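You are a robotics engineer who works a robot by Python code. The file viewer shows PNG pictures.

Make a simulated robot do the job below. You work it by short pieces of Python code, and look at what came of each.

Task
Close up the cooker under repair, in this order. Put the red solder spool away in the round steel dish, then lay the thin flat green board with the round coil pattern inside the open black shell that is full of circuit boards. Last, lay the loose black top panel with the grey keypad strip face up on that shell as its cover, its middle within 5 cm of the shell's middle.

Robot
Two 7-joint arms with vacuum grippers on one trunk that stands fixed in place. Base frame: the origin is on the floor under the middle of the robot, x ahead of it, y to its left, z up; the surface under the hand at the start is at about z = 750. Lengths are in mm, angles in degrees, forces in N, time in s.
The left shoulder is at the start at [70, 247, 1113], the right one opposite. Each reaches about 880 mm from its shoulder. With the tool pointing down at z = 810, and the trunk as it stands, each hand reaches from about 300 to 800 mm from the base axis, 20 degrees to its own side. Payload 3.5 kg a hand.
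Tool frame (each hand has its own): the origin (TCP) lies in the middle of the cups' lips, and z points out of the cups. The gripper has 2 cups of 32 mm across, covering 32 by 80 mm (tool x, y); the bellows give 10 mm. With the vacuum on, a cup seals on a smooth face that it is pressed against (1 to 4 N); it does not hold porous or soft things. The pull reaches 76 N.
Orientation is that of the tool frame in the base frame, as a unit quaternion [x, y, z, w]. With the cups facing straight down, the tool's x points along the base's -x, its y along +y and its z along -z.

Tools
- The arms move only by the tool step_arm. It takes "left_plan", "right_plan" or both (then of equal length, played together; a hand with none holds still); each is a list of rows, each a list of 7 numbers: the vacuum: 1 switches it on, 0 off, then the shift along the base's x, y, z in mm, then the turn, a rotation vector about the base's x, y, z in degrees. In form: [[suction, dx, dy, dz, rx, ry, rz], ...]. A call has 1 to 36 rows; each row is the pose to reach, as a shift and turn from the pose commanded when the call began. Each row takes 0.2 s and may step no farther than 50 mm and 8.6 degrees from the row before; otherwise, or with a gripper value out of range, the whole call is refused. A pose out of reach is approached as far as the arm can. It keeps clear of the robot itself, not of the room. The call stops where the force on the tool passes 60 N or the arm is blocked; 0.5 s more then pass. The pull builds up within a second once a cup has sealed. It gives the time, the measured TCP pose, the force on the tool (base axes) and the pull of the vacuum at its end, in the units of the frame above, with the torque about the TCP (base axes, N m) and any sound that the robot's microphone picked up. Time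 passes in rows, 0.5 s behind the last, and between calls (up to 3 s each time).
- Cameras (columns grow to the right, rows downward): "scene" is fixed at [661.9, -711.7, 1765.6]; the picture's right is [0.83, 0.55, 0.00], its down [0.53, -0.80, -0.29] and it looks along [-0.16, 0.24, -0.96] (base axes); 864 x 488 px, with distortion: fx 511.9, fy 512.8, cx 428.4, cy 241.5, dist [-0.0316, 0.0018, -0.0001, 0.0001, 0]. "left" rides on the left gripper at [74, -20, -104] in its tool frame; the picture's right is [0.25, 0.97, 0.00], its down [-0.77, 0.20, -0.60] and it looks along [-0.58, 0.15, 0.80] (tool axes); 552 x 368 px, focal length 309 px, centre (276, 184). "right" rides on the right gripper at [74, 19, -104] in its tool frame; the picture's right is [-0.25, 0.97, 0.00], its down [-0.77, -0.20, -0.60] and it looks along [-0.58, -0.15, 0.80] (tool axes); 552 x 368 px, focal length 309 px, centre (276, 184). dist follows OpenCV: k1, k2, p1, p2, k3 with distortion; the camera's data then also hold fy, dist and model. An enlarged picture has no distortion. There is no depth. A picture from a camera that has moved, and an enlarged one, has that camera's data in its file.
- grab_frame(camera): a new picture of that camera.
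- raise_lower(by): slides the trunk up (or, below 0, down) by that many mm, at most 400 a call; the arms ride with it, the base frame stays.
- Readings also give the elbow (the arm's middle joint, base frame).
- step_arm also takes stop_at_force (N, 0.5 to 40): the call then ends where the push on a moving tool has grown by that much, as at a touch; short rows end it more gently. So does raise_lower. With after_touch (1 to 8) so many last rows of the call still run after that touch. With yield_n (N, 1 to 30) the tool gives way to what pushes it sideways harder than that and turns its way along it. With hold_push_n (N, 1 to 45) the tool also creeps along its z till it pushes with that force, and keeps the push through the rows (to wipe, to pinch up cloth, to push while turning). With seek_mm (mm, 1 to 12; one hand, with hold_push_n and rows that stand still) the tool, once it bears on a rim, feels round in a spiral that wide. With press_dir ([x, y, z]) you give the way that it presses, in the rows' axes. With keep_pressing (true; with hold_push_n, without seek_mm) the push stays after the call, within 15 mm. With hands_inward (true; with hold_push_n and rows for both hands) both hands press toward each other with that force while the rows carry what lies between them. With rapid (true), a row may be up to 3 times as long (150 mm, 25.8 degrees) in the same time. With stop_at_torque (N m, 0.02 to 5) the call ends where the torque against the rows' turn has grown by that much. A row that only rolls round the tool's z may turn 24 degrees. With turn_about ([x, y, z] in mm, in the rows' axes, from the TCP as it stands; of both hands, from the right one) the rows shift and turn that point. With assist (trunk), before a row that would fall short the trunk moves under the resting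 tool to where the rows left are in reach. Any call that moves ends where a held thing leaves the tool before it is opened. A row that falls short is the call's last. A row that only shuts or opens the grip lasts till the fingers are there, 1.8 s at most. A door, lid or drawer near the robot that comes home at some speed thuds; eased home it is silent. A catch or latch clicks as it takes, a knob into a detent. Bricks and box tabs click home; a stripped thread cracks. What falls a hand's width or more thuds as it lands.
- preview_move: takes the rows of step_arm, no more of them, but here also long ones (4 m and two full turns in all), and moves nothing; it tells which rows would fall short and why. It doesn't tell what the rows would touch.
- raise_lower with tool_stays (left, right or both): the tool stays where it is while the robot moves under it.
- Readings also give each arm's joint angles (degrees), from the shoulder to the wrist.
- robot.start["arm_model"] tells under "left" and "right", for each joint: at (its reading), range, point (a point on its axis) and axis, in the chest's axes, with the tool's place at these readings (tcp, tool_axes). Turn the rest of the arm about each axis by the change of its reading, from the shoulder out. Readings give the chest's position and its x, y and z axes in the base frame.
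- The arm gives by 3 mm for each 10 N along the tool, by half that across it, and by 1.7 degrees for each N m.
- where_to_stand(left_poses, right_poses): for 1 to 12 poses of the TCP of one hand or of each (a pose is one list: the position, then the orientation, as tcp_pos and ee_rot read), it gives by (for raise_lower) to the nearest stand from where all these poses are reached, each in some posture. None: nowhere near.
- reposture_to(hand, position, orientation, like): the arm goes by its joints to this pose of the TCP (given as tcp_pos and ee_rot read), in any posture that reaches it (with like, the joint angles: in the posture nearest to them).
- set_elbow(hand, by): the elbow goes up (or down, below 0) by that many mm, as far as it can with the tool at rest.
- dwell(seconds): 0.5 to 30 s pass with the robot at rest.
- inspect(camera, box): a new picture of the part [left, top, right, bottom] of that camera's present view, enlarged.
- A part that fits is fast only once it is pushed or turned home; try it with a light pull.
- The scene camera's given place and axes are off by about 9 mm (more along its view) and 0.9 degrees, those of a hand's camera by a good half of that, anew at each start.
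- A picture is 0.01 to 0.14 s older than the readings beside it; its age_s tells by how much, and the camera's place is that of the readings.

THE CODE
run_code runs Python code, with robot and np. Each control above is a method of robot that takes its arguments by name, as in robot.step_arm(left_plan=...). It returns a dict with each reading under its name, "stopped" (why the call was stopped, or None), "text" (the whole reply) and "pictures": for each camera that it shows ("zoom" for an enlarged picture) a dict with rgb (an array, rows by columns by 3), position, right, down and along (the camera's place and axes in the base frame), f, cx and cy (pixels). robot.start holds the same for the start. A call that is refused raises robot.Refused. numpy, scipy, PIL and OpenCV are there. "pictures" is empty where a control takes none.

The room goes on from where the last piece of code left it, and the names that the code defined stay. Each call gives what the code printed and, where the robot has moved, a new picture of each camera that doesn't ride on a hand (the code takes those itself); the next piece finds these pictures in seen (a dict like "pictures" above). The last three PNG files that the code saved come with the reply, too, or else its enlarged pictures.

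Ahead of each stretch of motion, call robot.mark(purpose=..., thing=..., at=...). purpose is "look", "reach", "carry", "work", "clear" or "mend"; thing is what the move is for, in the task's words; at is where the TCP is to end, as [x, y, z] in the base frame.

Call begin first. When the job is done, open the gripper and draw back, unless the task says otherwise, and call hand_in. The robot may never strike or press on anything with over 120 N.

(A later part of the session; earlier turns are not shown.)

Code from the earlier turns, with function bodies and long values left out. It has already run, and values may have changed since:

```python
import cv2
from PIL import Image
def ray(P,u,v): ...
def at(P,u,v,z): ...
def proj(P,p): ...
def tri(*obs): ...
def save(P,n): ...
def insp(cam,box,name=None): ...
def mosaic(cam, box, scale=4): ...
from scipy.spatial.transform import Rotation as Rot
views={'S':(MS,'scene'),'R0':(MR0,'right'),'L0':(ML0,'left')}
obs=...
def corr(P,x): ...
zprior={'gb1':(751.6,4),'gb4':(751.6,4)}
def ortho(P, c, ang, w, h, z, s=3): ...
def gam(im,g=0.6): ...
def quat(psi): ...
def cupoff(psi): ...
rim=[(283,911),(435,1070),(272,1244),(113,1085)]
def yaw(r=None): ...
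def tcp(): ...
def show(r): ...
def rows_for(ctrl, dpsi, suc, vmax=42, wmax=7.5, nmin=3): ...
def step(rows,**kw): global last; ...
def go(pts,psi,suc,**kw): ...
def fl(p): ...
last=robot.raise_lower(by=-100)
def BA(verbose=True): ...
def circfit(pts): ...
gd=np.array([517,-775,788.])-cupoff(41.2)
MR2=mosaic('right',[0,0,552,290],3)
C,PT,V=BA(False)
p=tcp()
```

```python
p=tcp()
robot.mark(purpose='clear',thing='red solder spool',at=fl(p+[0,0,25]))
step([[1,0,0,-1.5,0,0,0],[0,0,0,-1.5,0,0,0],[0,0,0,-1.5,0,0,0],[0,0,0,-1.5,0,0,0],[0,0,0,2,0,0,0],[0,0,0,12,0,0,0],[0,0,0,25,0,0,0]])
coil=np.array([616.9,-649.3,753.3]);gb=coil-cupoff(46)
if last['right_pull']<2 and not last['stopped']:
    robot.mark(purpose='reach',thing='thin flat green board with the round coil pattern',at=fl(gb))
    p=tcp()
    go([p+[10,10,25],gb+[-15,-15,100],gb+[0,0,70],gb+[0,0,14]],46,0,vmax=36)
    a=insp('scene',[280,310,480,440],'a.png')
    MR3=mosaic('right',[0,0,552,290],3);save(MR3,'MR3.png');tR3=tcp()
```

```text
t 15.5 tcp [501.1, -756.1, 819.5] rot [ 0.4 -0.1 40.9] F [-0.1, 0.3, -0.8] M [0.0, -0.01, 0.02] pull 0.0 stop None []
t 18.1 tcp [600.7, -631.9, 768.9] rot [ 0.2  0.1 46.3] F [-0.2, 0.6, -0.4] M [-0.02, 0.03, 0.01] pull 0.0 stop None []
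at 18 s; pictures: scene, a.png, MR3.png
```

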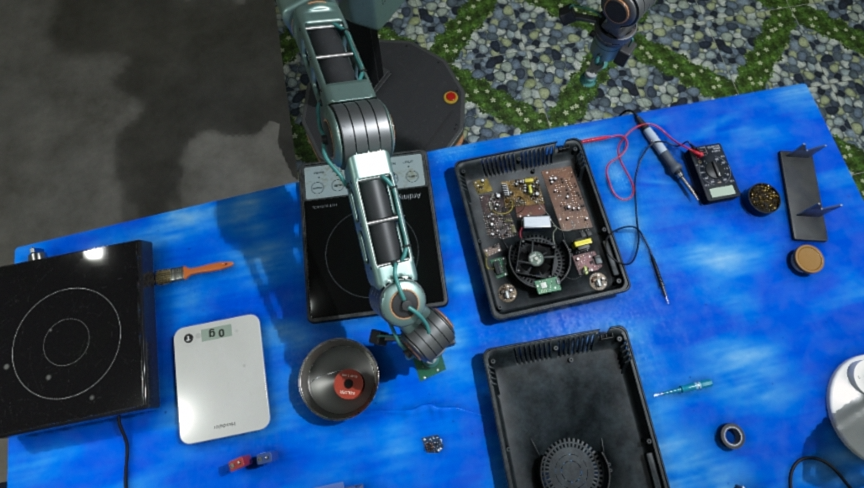

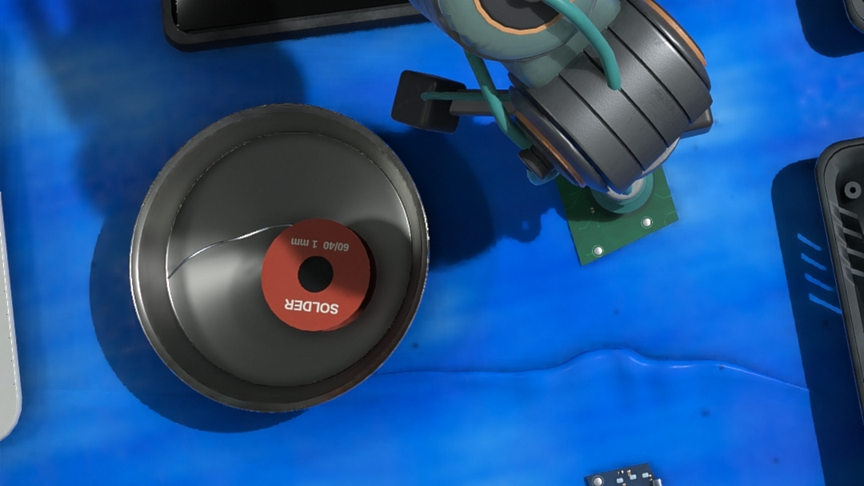

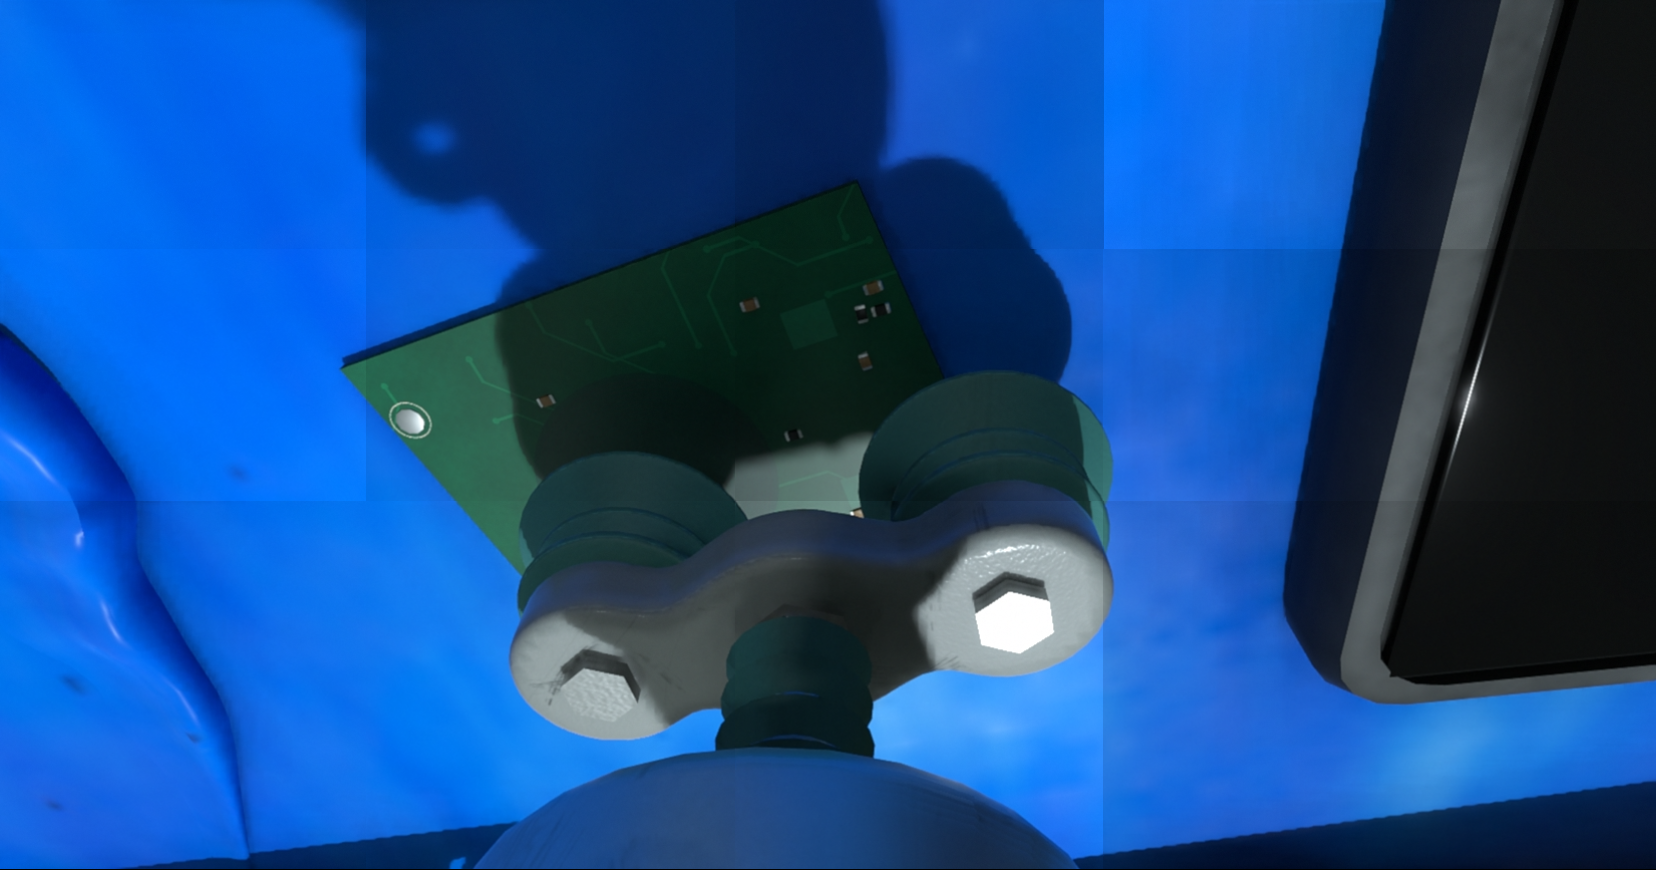

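```python
views['R3']=(MR3,'right');obs['gb1']['R3']=(858,184);obs['gb4']['R3']=(341,368)
C,PT,V=BA(False)
for n in ('gb1','gb2','gb3','gb4','circ','a1','a3','fan'): print(n,PT[n],[round(float(np.linalg.norm(proj(V[v],PT[n])-uv)),1) for v,uv in obs[n].items()])
step([[1,-0.7,-0.5,z,0,0,0] for z in (-4,-8,-11,-14,-16,-18,-20,-22,-24)],stop_at_force=3)
a=insp('right',[60,20,460,290],'a.png')
b=insp('scene',[530,160,610,235],'b.png')
ML1=mosaic('left',[0,0,260,200],4);save(ML1,'ML1.png')
```

```text
gb1 [ 563.4 -648.1  753.6] [1.4, 1.5, 1.1, 0.4]
gb2 [ 594.  -600.5  753.7] [1.1, 0.5, 0.6]
gb3 [ 652.9 -648.2  754.4] [0.3, 0.2]
gb4 [ 623.3 -696.2  754. ] [0.9, 1.8, 0.5]
circ [ 399.7 -536.8  769.9] [0.9, 0.3]
a1 [ 599.  -185.2  765.3] [1.9, 0.9, 0.9]
a3 [ 753.1 -237.2  767. ] [2.2, 0.8, 2.1]
fan [ 687.1 -368.5  784.1] [0.1, 0.1]
t 20.2 tcp [599.7, -634.2, 751.4] rot [-0.2 -0.2 46.2] F [-0.1, 0.2, 1.1] M [-0.07, -0.09, 0.02] pull 9.9 stop stopped in row 8 (right hand): the force on the tool changed by as much as was asked; the commanded pose now lies on the row's line, as far along as the tool got []
at 20 s; pictures: scene, a.png, b.png, ML1.png
```

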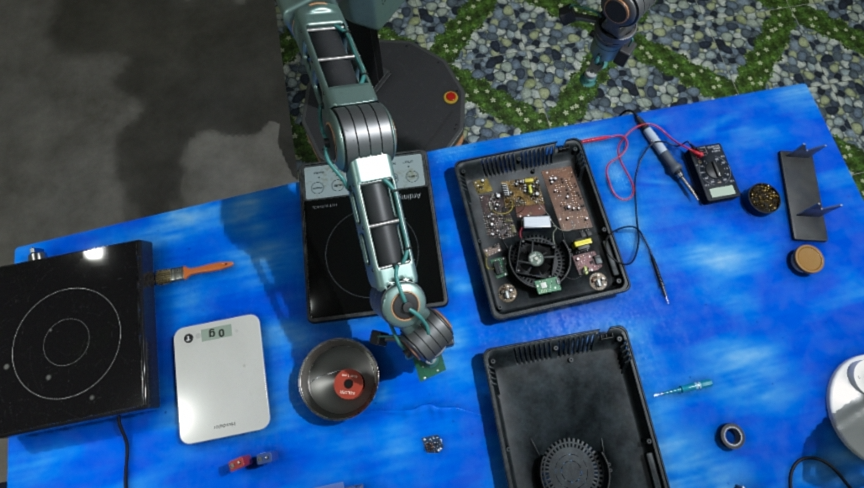

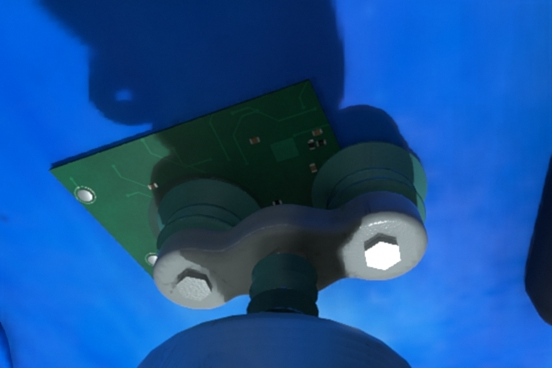

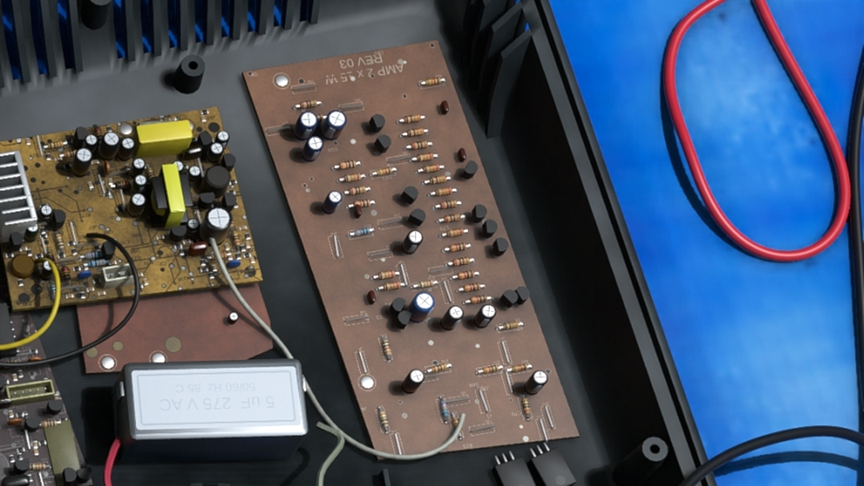

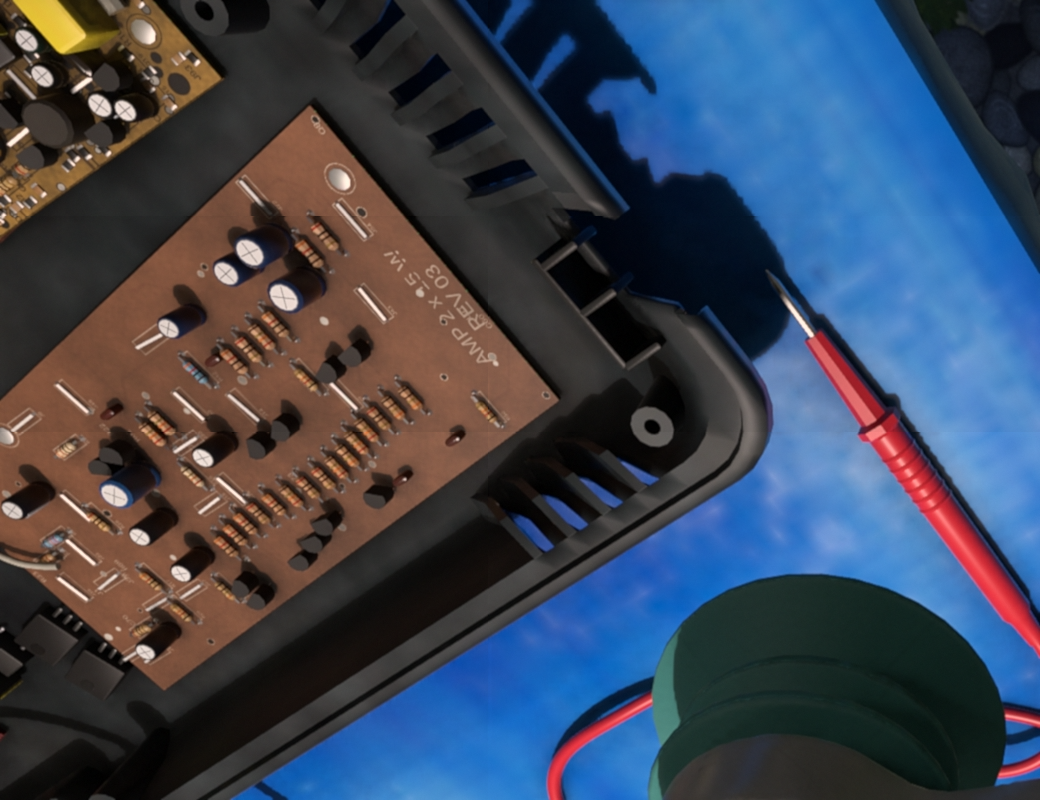

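```python
Bs=corr(b,C['scene']);Bl=corr(ML1,C['left'])
e1=np.array([np.cos(np.radians(46)),np.sin(np.radians(46)),0]);e2=np.array([-e1[1],e1[0],0])
for s,l in [((307,121),(250,252)),((335,120),(284,295)),((314,144),(227,271)),((333,198),(169,327)),((414,238),(204,456)),((423,302),(115,492)),((455,313),(141,535)),((487,312),(181,572)),((415,377),(13,507)),((539,379),(146,649)),((242,71),(312,103)),((438,41),(560,400)),((579,436),(165,689))]:
    p,e=tri((Bs,*s),(Bl,*l));q=p-[655,-305,0];print(p,e,round(q@e1,1),round(q@e2,1))
cupp=tcp()+cupoff(46.2)
for n in ('gb1','gb2','gb3','gb4'):
    q=Rot.from_euler('z',-5,degrees=True).apply(PT[n]-cupp);print(n,round(q@e1,1),round(q@e2,1))
print('bigcap',tri((V['S'],1067,447),(V['R0'],1322,465)),'trafo',tri((V['S'],1252,528),(V['R0'],1336,629)),'small green',tri((V['S'],1142,710),(V['R0'],1110,668)))
```

```text
[ 626.1 -193.6  774.6] [0.3, 0.3] 60.1 98.2
[ 633.5 -188.2  774.5] [0.2, 0.2] 69.1 96.6
[ 631.9 -199.1  773.6] [0.1, 0.1] 60.1 90.2
[ 646.7 -212.4  773.7] [0.4, 0.4] 60.9 70.3
[ 675.7 -210.2  773.6] [0.3, 0.3] 82.5 51.0
[ 688.8 -229.4  775.6] [0.1, 0.1] 77.8 28.2
[ 699.4 -226.5  774.7] [0.2, 0.2] 87.3 22.6
[ 708.  -220.   773.9] [0.3, 0.3] 97.9 20.9
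[ 699.2 -253.   774.7] [0.2, 0.2] 68.1 4.3
[ 732.9 -231.6  774.5] [0.2, 0.2] 106.9 -5.0
[ 598.3 -184.1  763.8] [0.1, 0.1] 47.5 124.8
[ 647.8 -138.   763.3] [0.0, 0.0] 115.2 121.2
[ 753.8 -236.8  764.1] [0.3, 0.3] 117.7 -23.7
gb1 -31.6 43.4
gb2 24.6 49.6
gb3 24.6 -26.3
gb4 -31.4 -33.4
bigcap (array([ 648.9, -299.7,  783.9]), [0.0, 0.0]) trafo (array([ 748.7, -288.6,  789.3]), [0.3, 0.3]) small green (array([ 748. , -401.7,  790.9]), [0.2, 0.2])
at 20 s; pictures: none, as the robot has not moved
```

```python
gp=np.array([655,-305,777.])+82*e1+30*e2-cupoff(41.2)
p=tcp()
rows=rows_for([q-p for q in [p+[0,0,60],p+[0,10,120],np.array([635,-430,880.]),gp+[-3,-20,105],gp+[0,0,70],gp+[0,0,35]]],41.2-yaw()[2],1,vmax=42)
pv=robot.preview_move(right_plan=rows)['text'];print(len(rows),pv)
if 'every row is in reach' in pv:
    robot.mark(purpose='carry',thing='green board into the open black shell full of circuit boards',at=fl(gp))
    step(rows)
    a=insp('scene',[440,125,650,335],'a.png')
    MR4=mosaic('right',[0,0,552,290],3);save(MR4,'MR4.png');tR4=tcp()
```

```text
20 every row is in reach
t 24.5 tcp [674.9, -206.1, 810.5] rot [-0.1  0.  41.2] F [0.7, -0.4, -0.6] M [-0.08, -0.05, 0.03] pull 10.6 stop None []
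at 25 s; pictures: scene, a.png, MR4.png
```

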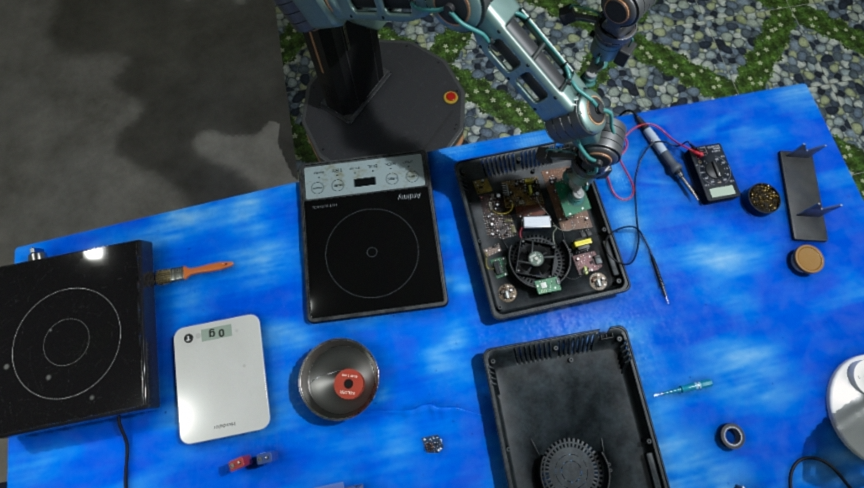

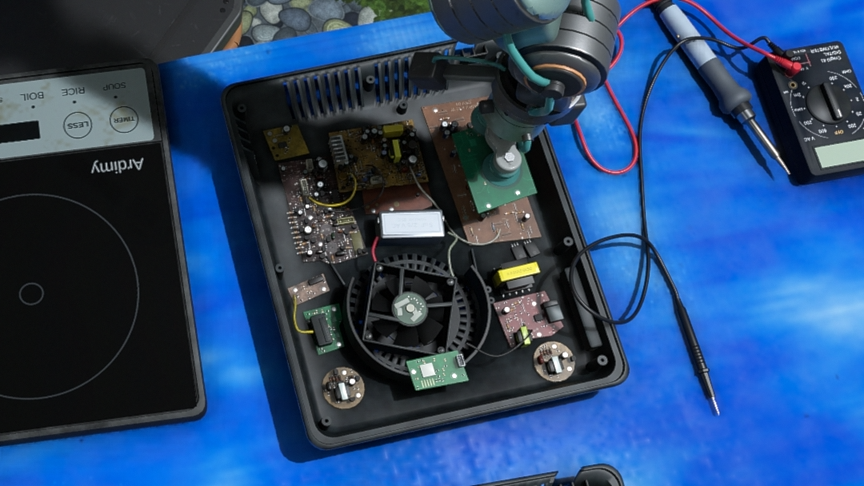

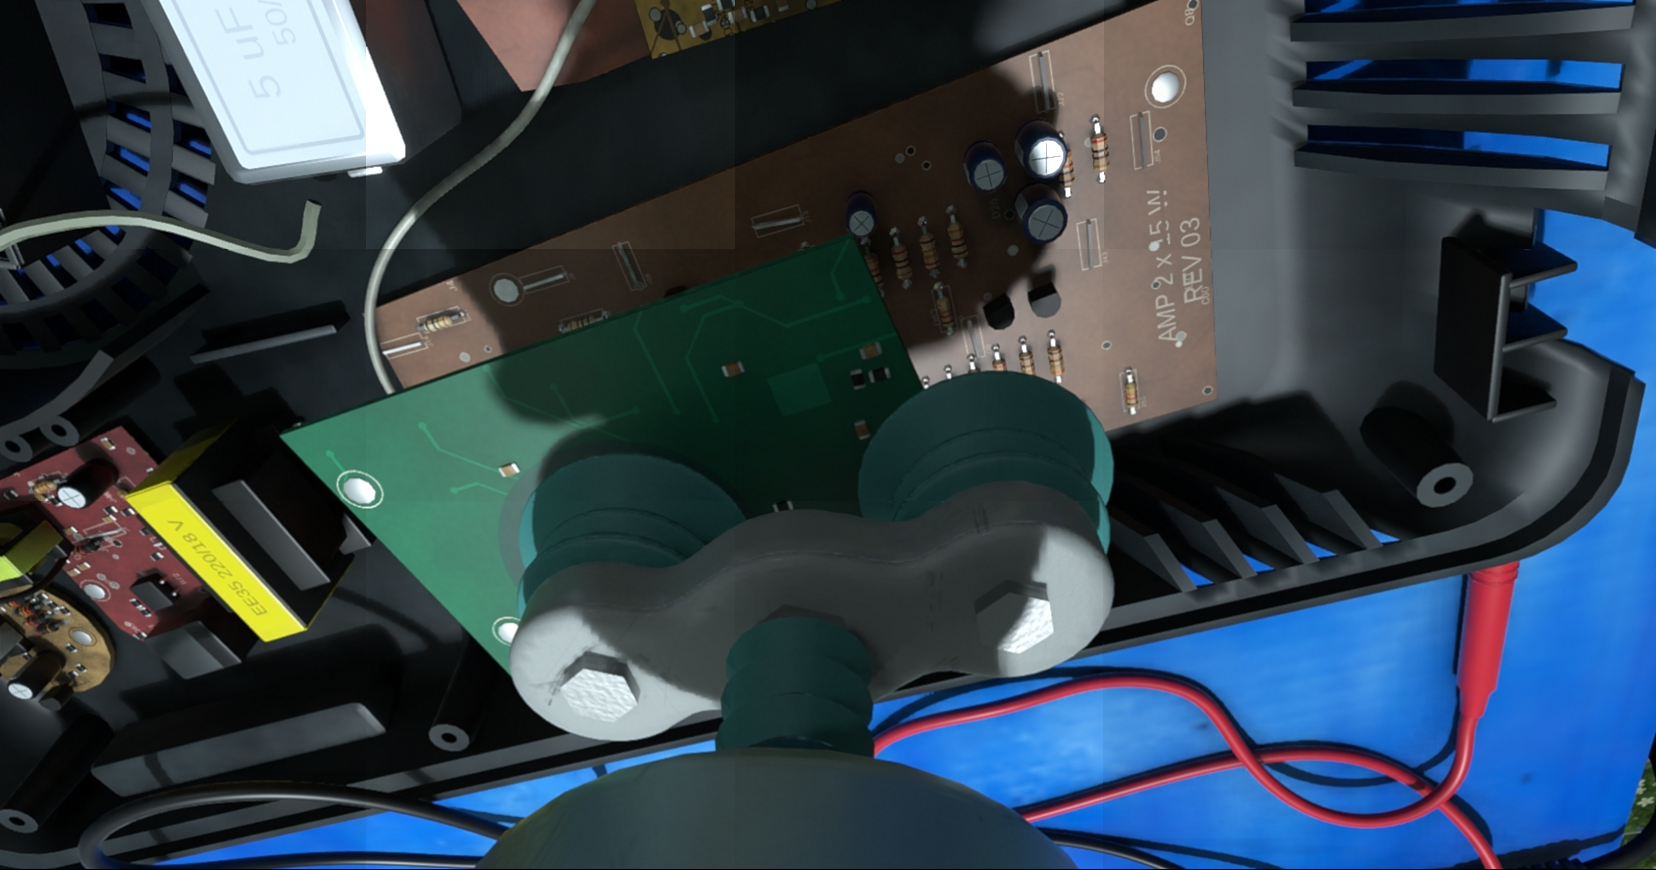

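```python
p=tcp()
zs=[-5,-10,-15,-20,-24,-28]+[-30-2*i for i in range(10)]
step([[1,0,0,z,0,0,0] for z in zs],stop_at_force=2.5)
a=insp('right',[60,20,460,290],'a.png')
b=insp('left',[0,0,240,170],'b.png')
```

```text
t 27.5 tcp [674.2, -206.3, 774.4] rot [-0.1 -0.1 41.2] F [-0.7, 0.7, 1.4] M [-0.06, -0.1, 0.03] pull 10.5 stop stopped in row 13 (right hand): the force on the tool changed by as much as was asked; the commanded pose now lies on the row's line, as far along as the tool got []
at 28 s; pictures: scene, a.png, b.png
```

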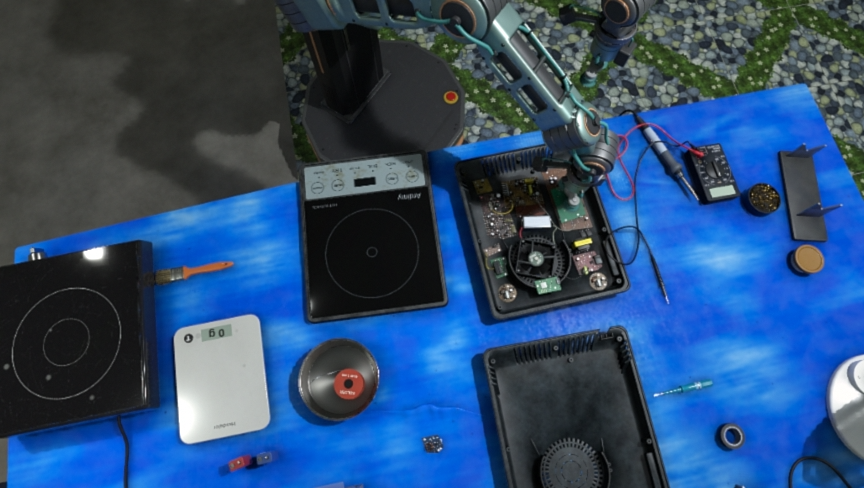

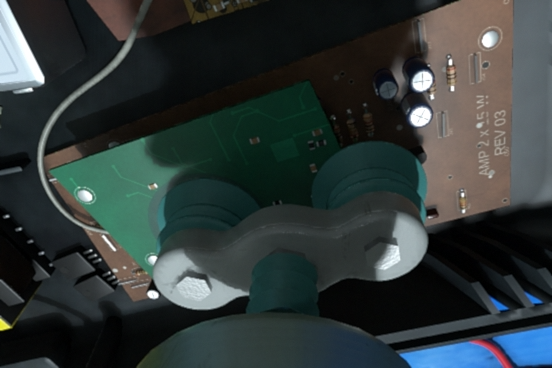

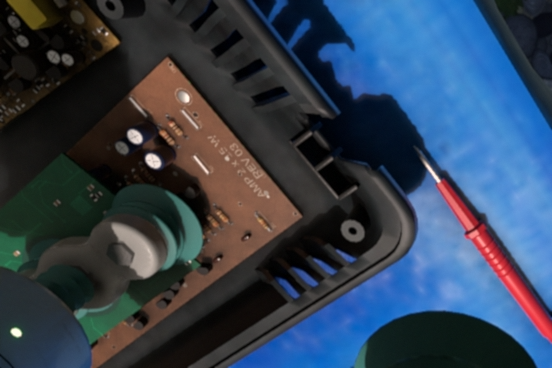

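```python
views['R4']=(MR4,'right');views['L1']=(ML1,'left')
obs['pTR'].update(R4=(1444,485),L1=(652,427));obs['pMR']['R4']=(448,738);obs['pBR']['R4']=(17,822);obs['pad'].update(R4=(1165,87),L1=(339,178));obs['a1']['L1']=(312,103);obs['a2'].update(L1=(560,400),R4=(1218,400));obs['pT2']['L1']=(205,11)
C,PT,V=BA(False)
for n in ('pTR','pMR','pBR','pTL','pML','a2','pad','circ','soup','d1'): print(n,PT[n],[round(float(np.linalg.norm(proj(V[v],PT[n])-uv)),1) for v,uv in obs[n].items()])
MS2=corr(mosaic('scene',[270,130,490,340],5),C['scene'])
o1,f1=ortho(MS2,(371,-504),41,340,400,769)
o2,f2=ortho(V['S'],(655,-305),46,340,400,798)
Image.fromarray(gam(o1)).save('a.png');Image.fromarray(gam(o2)).save('b.png')
print('rim notch',tri((V['S'],1151,125),(V['L1'],628,210)),tri((V['S'],1189,115),(V['L1'],706,306),(V['R4'],1645,385)))
```

```text
pTR [ 635.9 -111.3  788.8] [1.0, 0.7, 0.4, 0.7]
pMR [ 773.  -239.9  789. ] [0.9, 0.8, 0.3, 0.1]
pBR [ 847.3 -319.4  789.1] [0.8, 0.7, 0.3, 0.2]
pTL [ 463.3 -290.9  792.7] [0.6, 0.3]
pML [ 572.4 -401.1  789.5] [0.3, 0.3]
a2 [ 647.5 -137.9  763.9] [0.4, 1.3, 0.4, 0.3]
pad [ 611.  -180.2  764.2] [0.4, 0.3, 0.5, 0.4, 0.5]
circ [ 399.5 -537.1  769.7] [0.8, 0.3]
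soup [ 353.9 -336.7  770.8] [0.3, 0.1]
d1 [ 319.3 -410.   771.1] [0.6, 0.2]
rim notch (array([ 594.6, -117.2,  788.9]), [0.3, 0.3]) (array([ 608.9, -101.7,  790.4]), [0.3, 1.0, 0.8])
at 28 s; pictures: a.png, b.png
```

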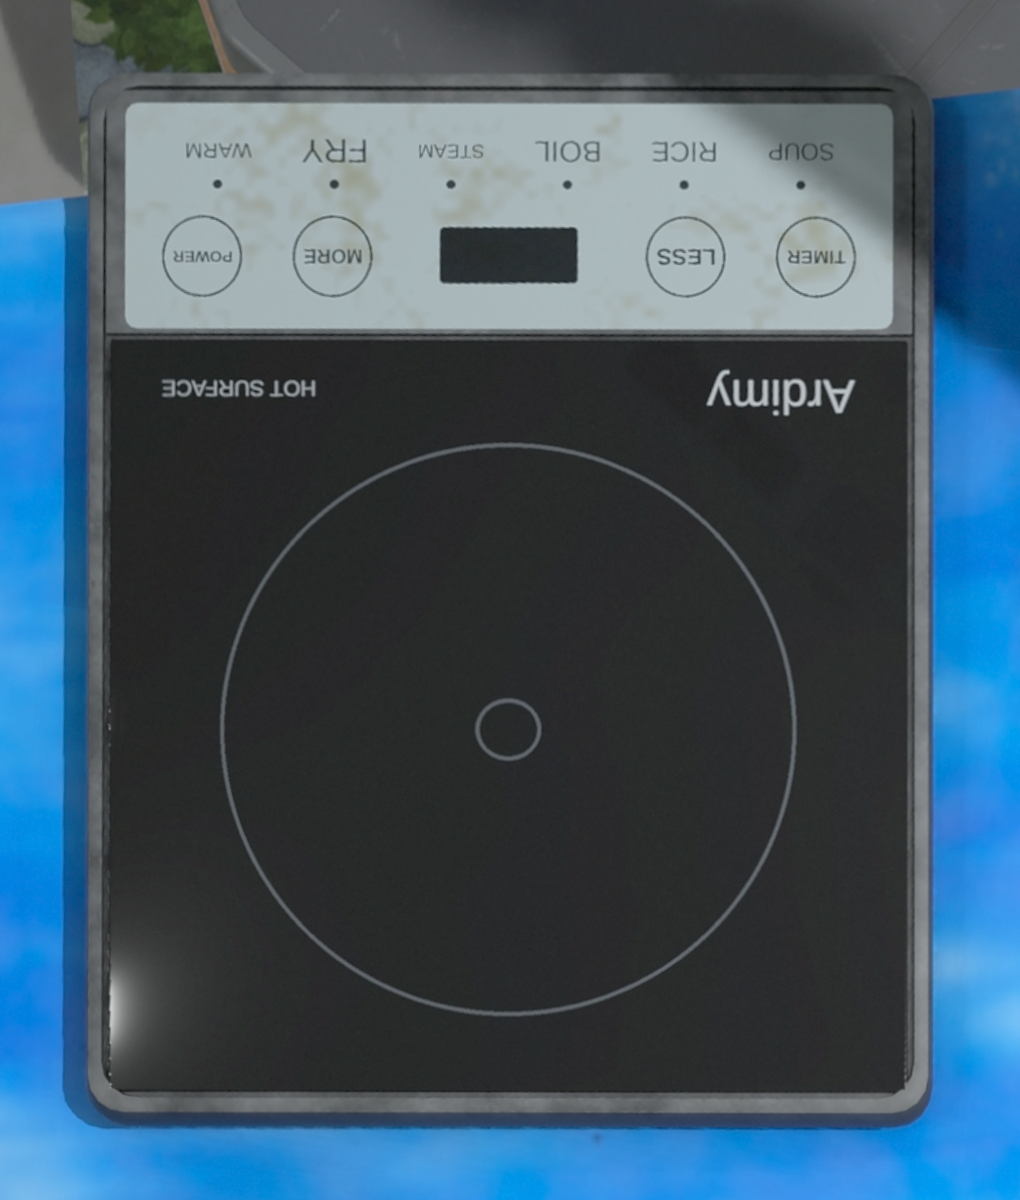

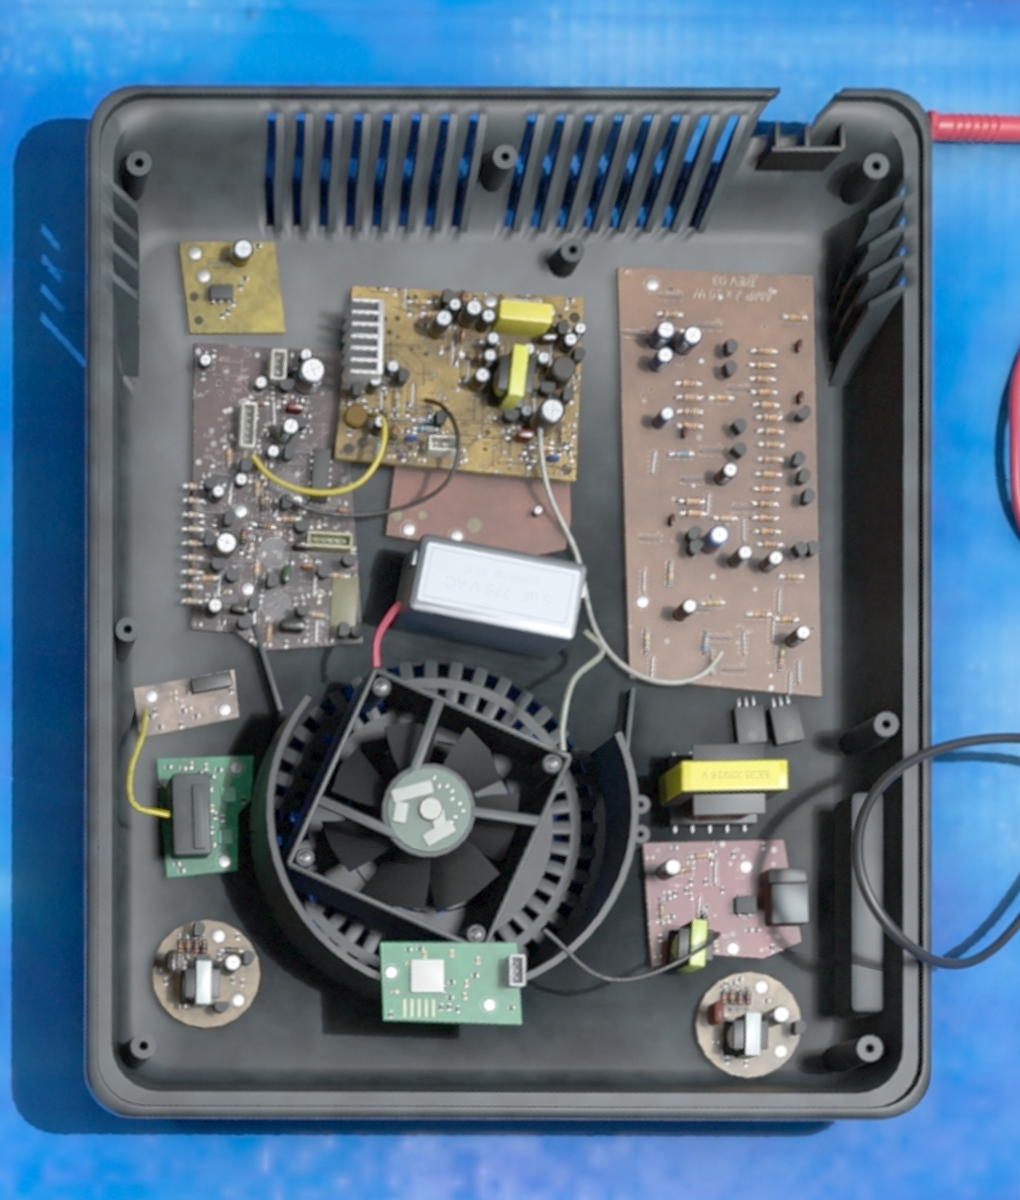

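```python
pc=f1(509.5,593);pc[2]=770
sc=at(V['S'],*proj(V['S'],f2(508,599)),790)
print(pc,sc,(PT['pTL']+PT['pBR'])/2)
p=tcp()
robot.mark(purpose='clear',thing='green board',at=fl(p+[0,0,25]))
step([[0,0,0,0,0,0,0],[0,0,0,0,0,0,0],[0,0,0,0,0,0,0],[0,0,0,3,0,0,0],[0,0,0,12,0,0,0],[0,0,0,25,0,0,0]])
a=insp('right',[60,20,460,290],'a.png')
if last['right_pull']<2 and not last['stopped']:
    p=tcp()
    rows=rows_for([q-p for q in [p+[-3,-3,45],p+[-40,-40,75],pc+[50,50,100],pc+[0,0,70],pc+[0,0,12]]],40.9-yaw()[2],0,vmax=45)
    pv=robot.preview_move(right_plan=rows)['text'];print(len(rows),pv)
    if 'every row is in reach' in pv:
        robot.mark(purpose='reach',thing='loose black top panel with the grey keypad strip',at=fl(pc))
        step(rows)
        MS3=corr(mosaic('scene',[270,110,700,470],4),C['scene']);save(MS3,'MS3.png')
        save(robot.grab_frame(camera='right')['pictures']['right'],'c.png')
```

```text
[ 369.3 -502.3  770. ] [ 654.3 -301.9  790. ] [ 655.3 -305.2  790.9]
t 29.7 tcp [675.4, -205.3, 799.9] rot [-0.1 -0.1 41.2] F [0.1, -0.1, -0.2] M [0.01, -0.01, 0.02] pull 0.1 stop None []
17 every row is in reach
t 33.4 tcp [367.6, -503.6, 781.8] rot [ 0.  0. 41.] F [0.0, 0.9, 0.3] M [-0.02, -0.04, 0.0] pull 0.1 stop None []
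at 33 s; pictures: scene, a.png, MS3.png, c.png
```

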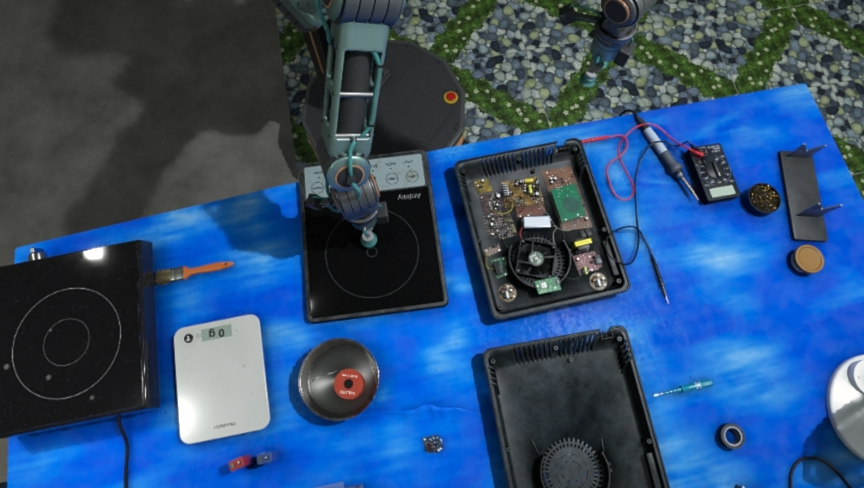

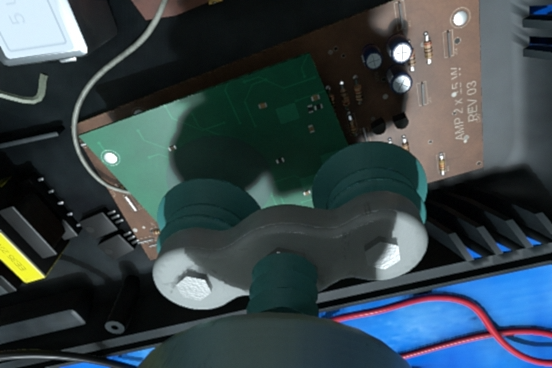

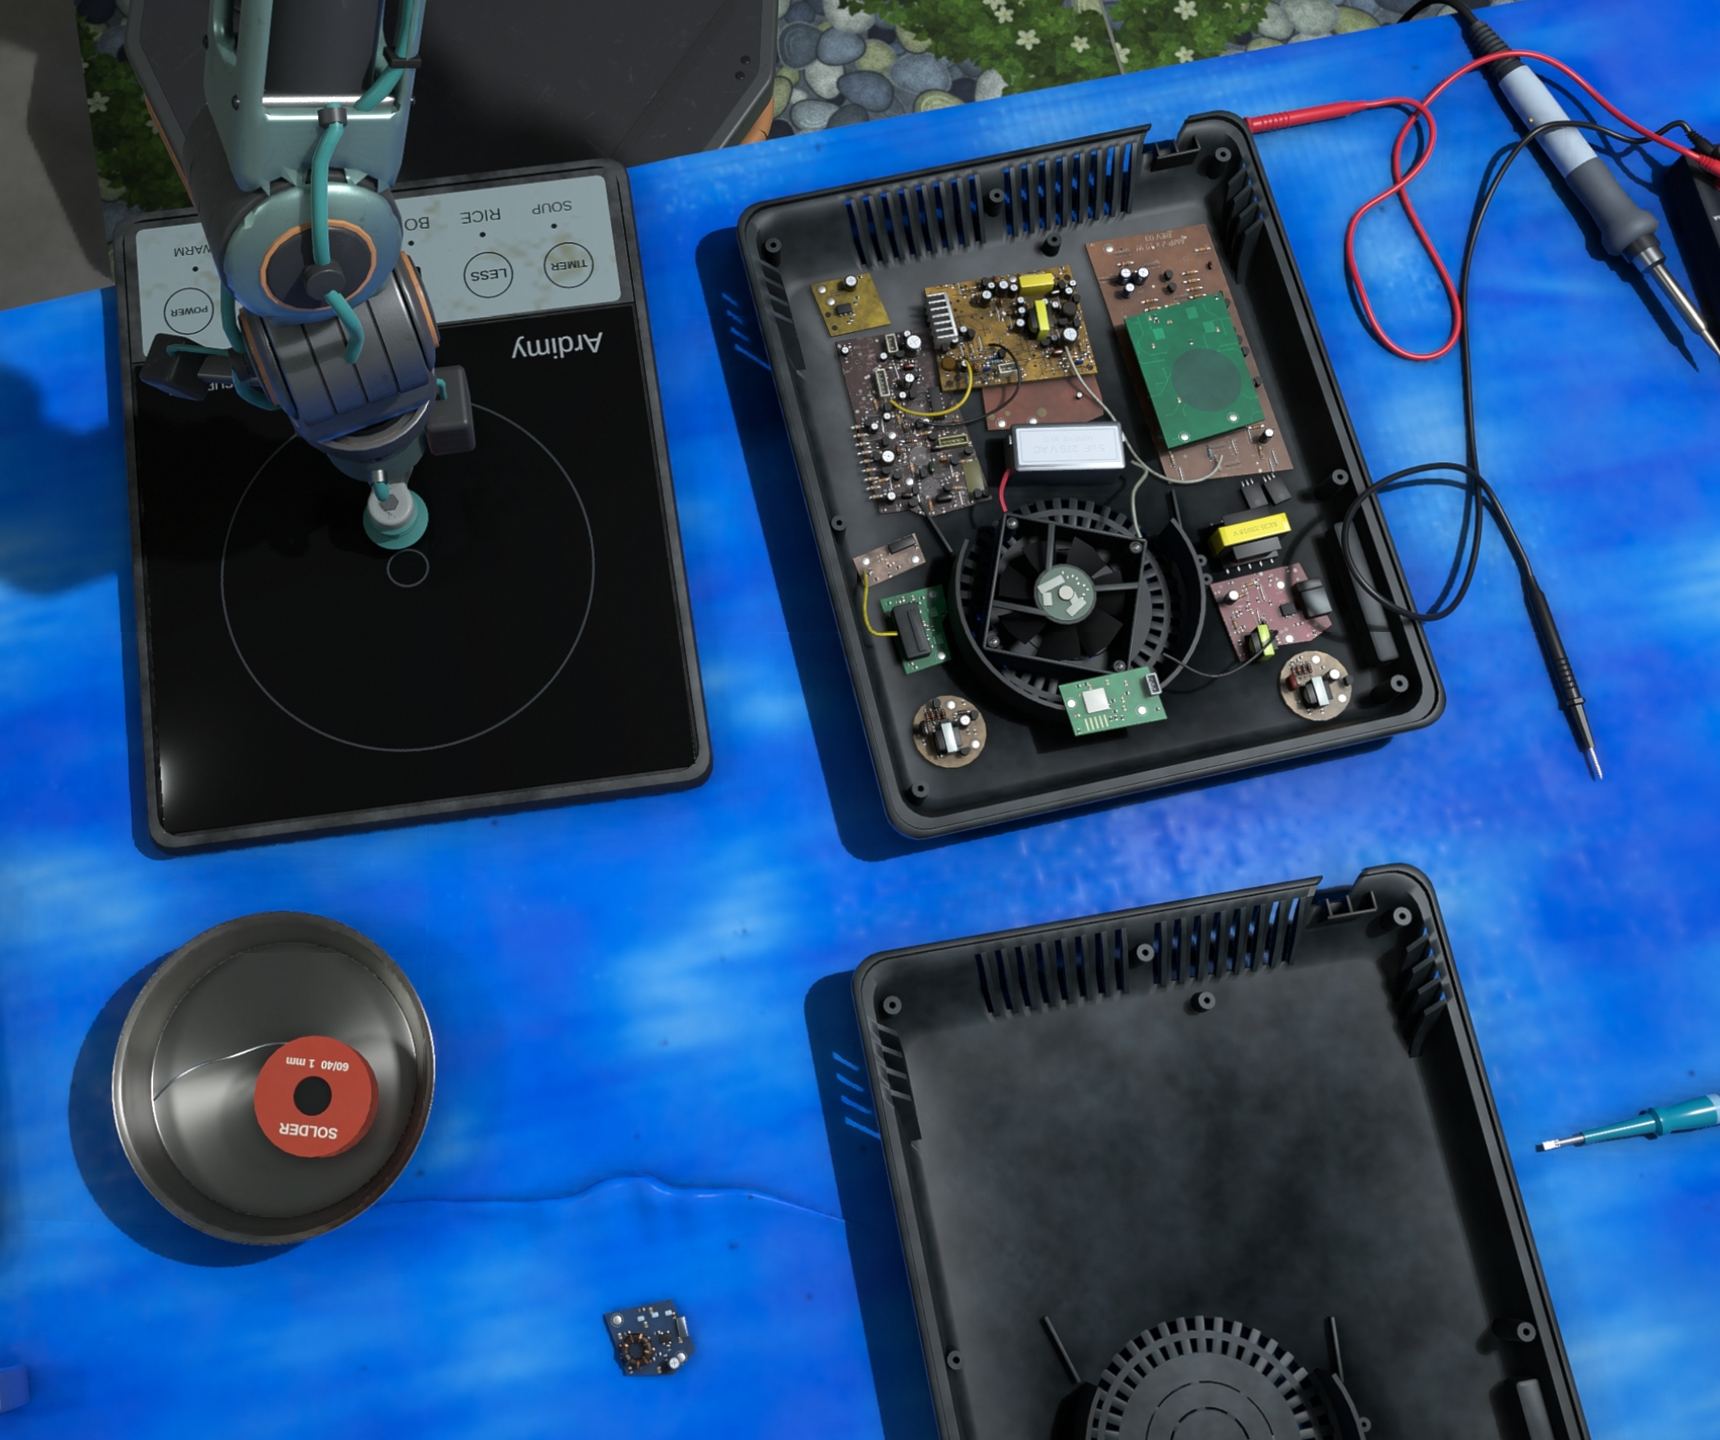

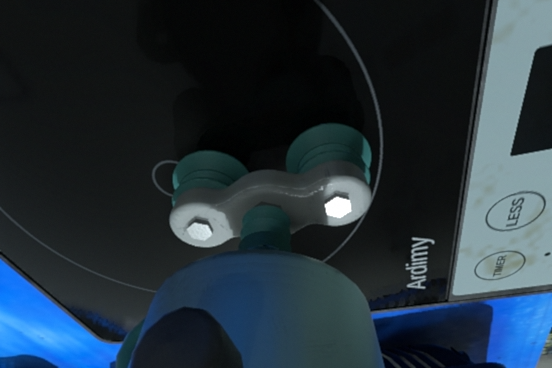

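```python
step([[1,0.5,0.5,z,0,0,0] for z in (-4,-8,-10,-12,-14,-16,-18,-20)],stop_at_force=4)
grip=tcp();gyaw=yaw()[2]
```

```text
t 35.0 tcp [369.0, -501.6, 769.2] rot [ 0.  0. 41.] F [0.4, 0.0, -1.8] M [0.0, 0.02, 0.0] pull 75.5 stop stopped in row 5 (right hand): the force on the tool changed by as much as was asked; the commanded pose now lies on the row's line, as far along as the tool got []
at 35 s; pictures: scene
```

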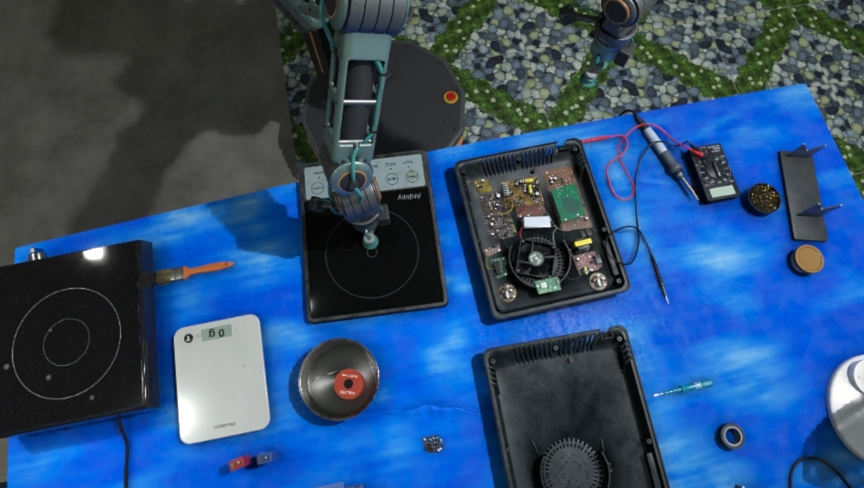

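```python
tgt=sc+(grip-pc)*[1,1,0];tgt[2]=809
p=tcp();d=(tgt-p)*[1,1,0]
rows=rows_for([[0,0,50],[0,0,100],d*0.15+[0,0,105],d*0.6+[0,0,105],d+[0,0,102],d+[0,0,72]],5.0,1,vmax=32)
print(np.array(rows)[:,1:4].round(0).tolist())
pv=robot.preview_move(right_plan=rows)['text'];print(len(rows),pv)
if 'every row is in reach' in pv:
    robot.mark(purpose='carry',thing='top panel onto the shell as its cover',at=fl(tgt))
    step(rows)
    MS4=corr(mosaic('scene',[430,110,700,350],4),C['scene']);save(MS4,'MS4.png')
    ML2=mosaic('left',[0,0,300,260],3);save(ML2,'ML2.png')
    print(tgt)
```

```text
[[0.0, 0.0, 3.0], [0.0, 0.0, 11.0], [0.0, 0.0, 25.0], [0.0, 0.0, 42.0], [1.0, 1.0, 64.0], [7.0, 5.0, 87.0], [25.0, 18.0, 101.0], [49.0, 34.0, 104.0], [74.0, 52.0, 105.0], [100.0, 70.0, 105.0], [126.0, 88.0, 105.0], [151.0, 107.0, 105.0], [177.0, 124.0, 104.0], [200.0, 141.0, 104.0], [223.0, 157.0, 103.0], [243.0, 171.0, 100.0], [260.0, 183.0, 97.0], [274.0, 192.0, 91.0], [282.0, 198.0, 83.0], [285.0, 200.0, 75.0], [285.0, 200.0, 72.0]]
21 every row is in reach
t 39.6 tcp [654.3, -300.6, 842.7] rot [-0.1  0.  45.6] F [-0.1, 0.3, -6.7] M [0.0, 0.02, -0.01] pull 75.0 stop None []
[ 654.  -301.2  809. ]
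at 40 s; pictures: scene, MS4.png, ML2.png
```

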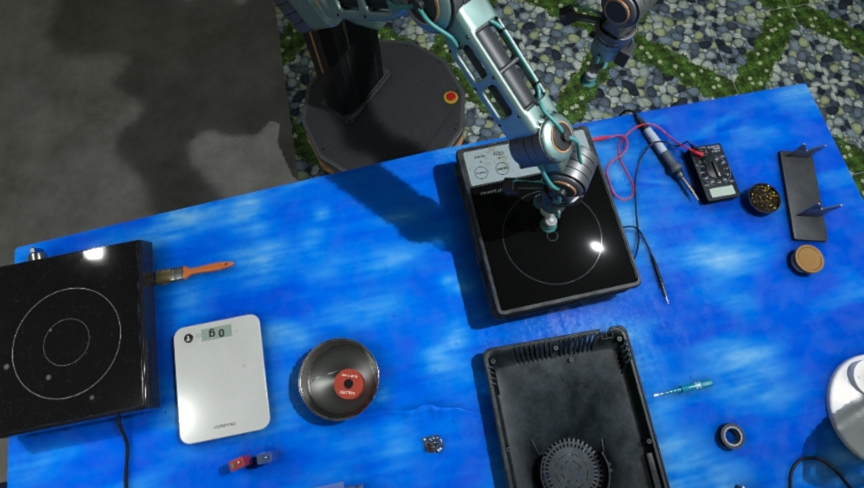

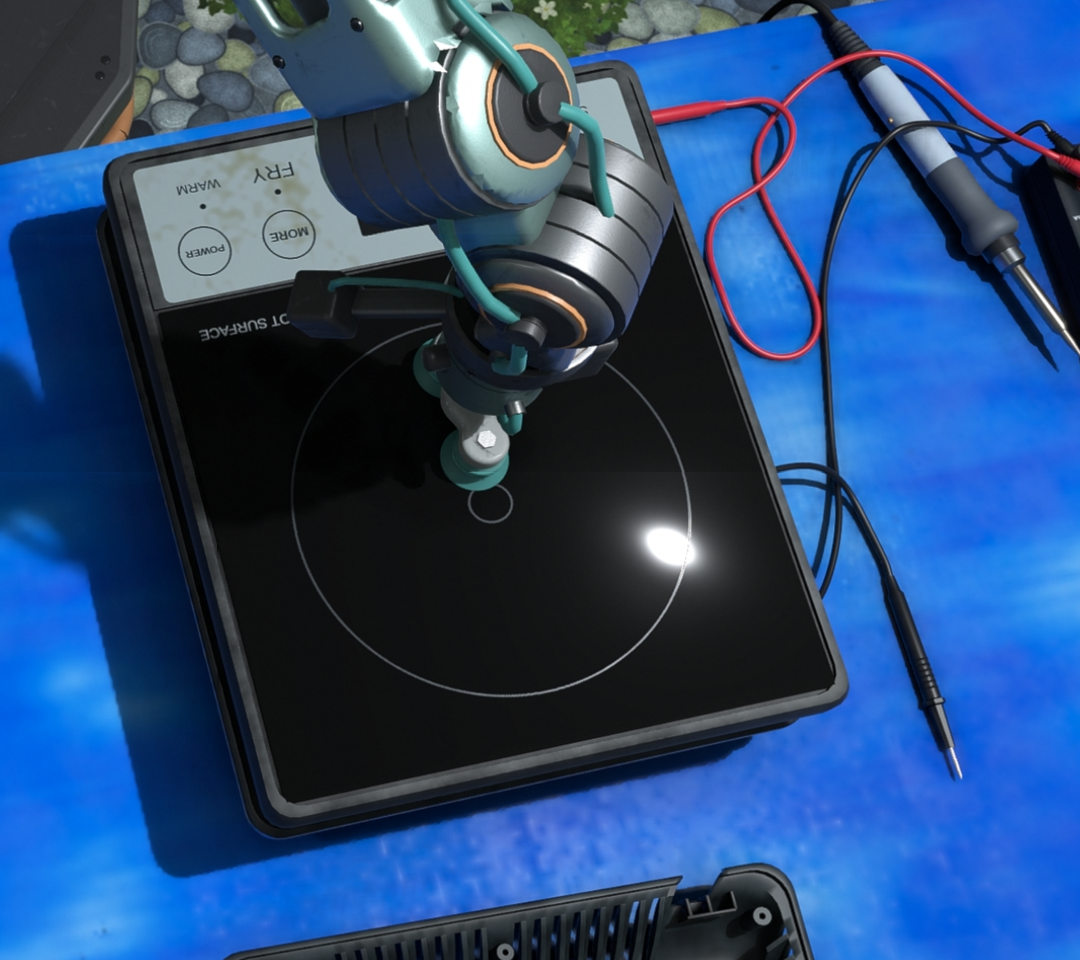

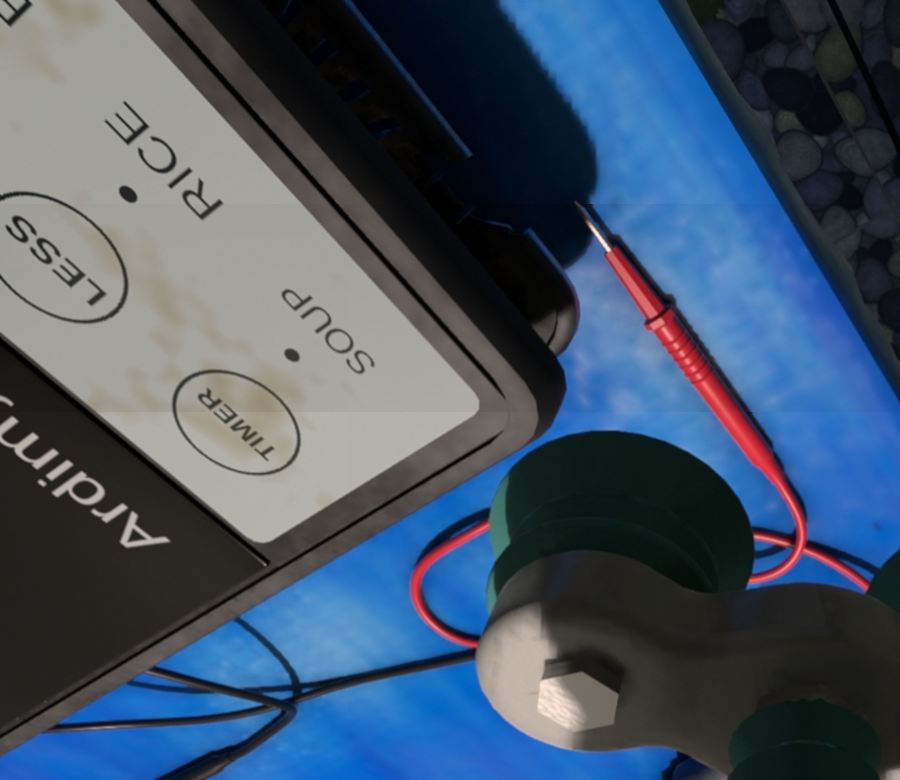

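```python
oa,fa=ortho(MS4,sc,45.85,340,400,842)
ob,fb=ortho(MS3,sc,45.85,340,400,790)
ga=cv2.cvtColor(gam(oa),cv2.COLOR_RGB2GRAY);gb_=cv2.cvtColor(gam(ob),cv2.COLOR_RGB2GRAY)
ed=cv2.Canny(ob[...,2],60,120)>0
o=gam(oa).copy();o[ed]=[255,60,0]
Image.fromarray(o).save('a.png')
```

```text
at 40 s; pictures: a.png
```

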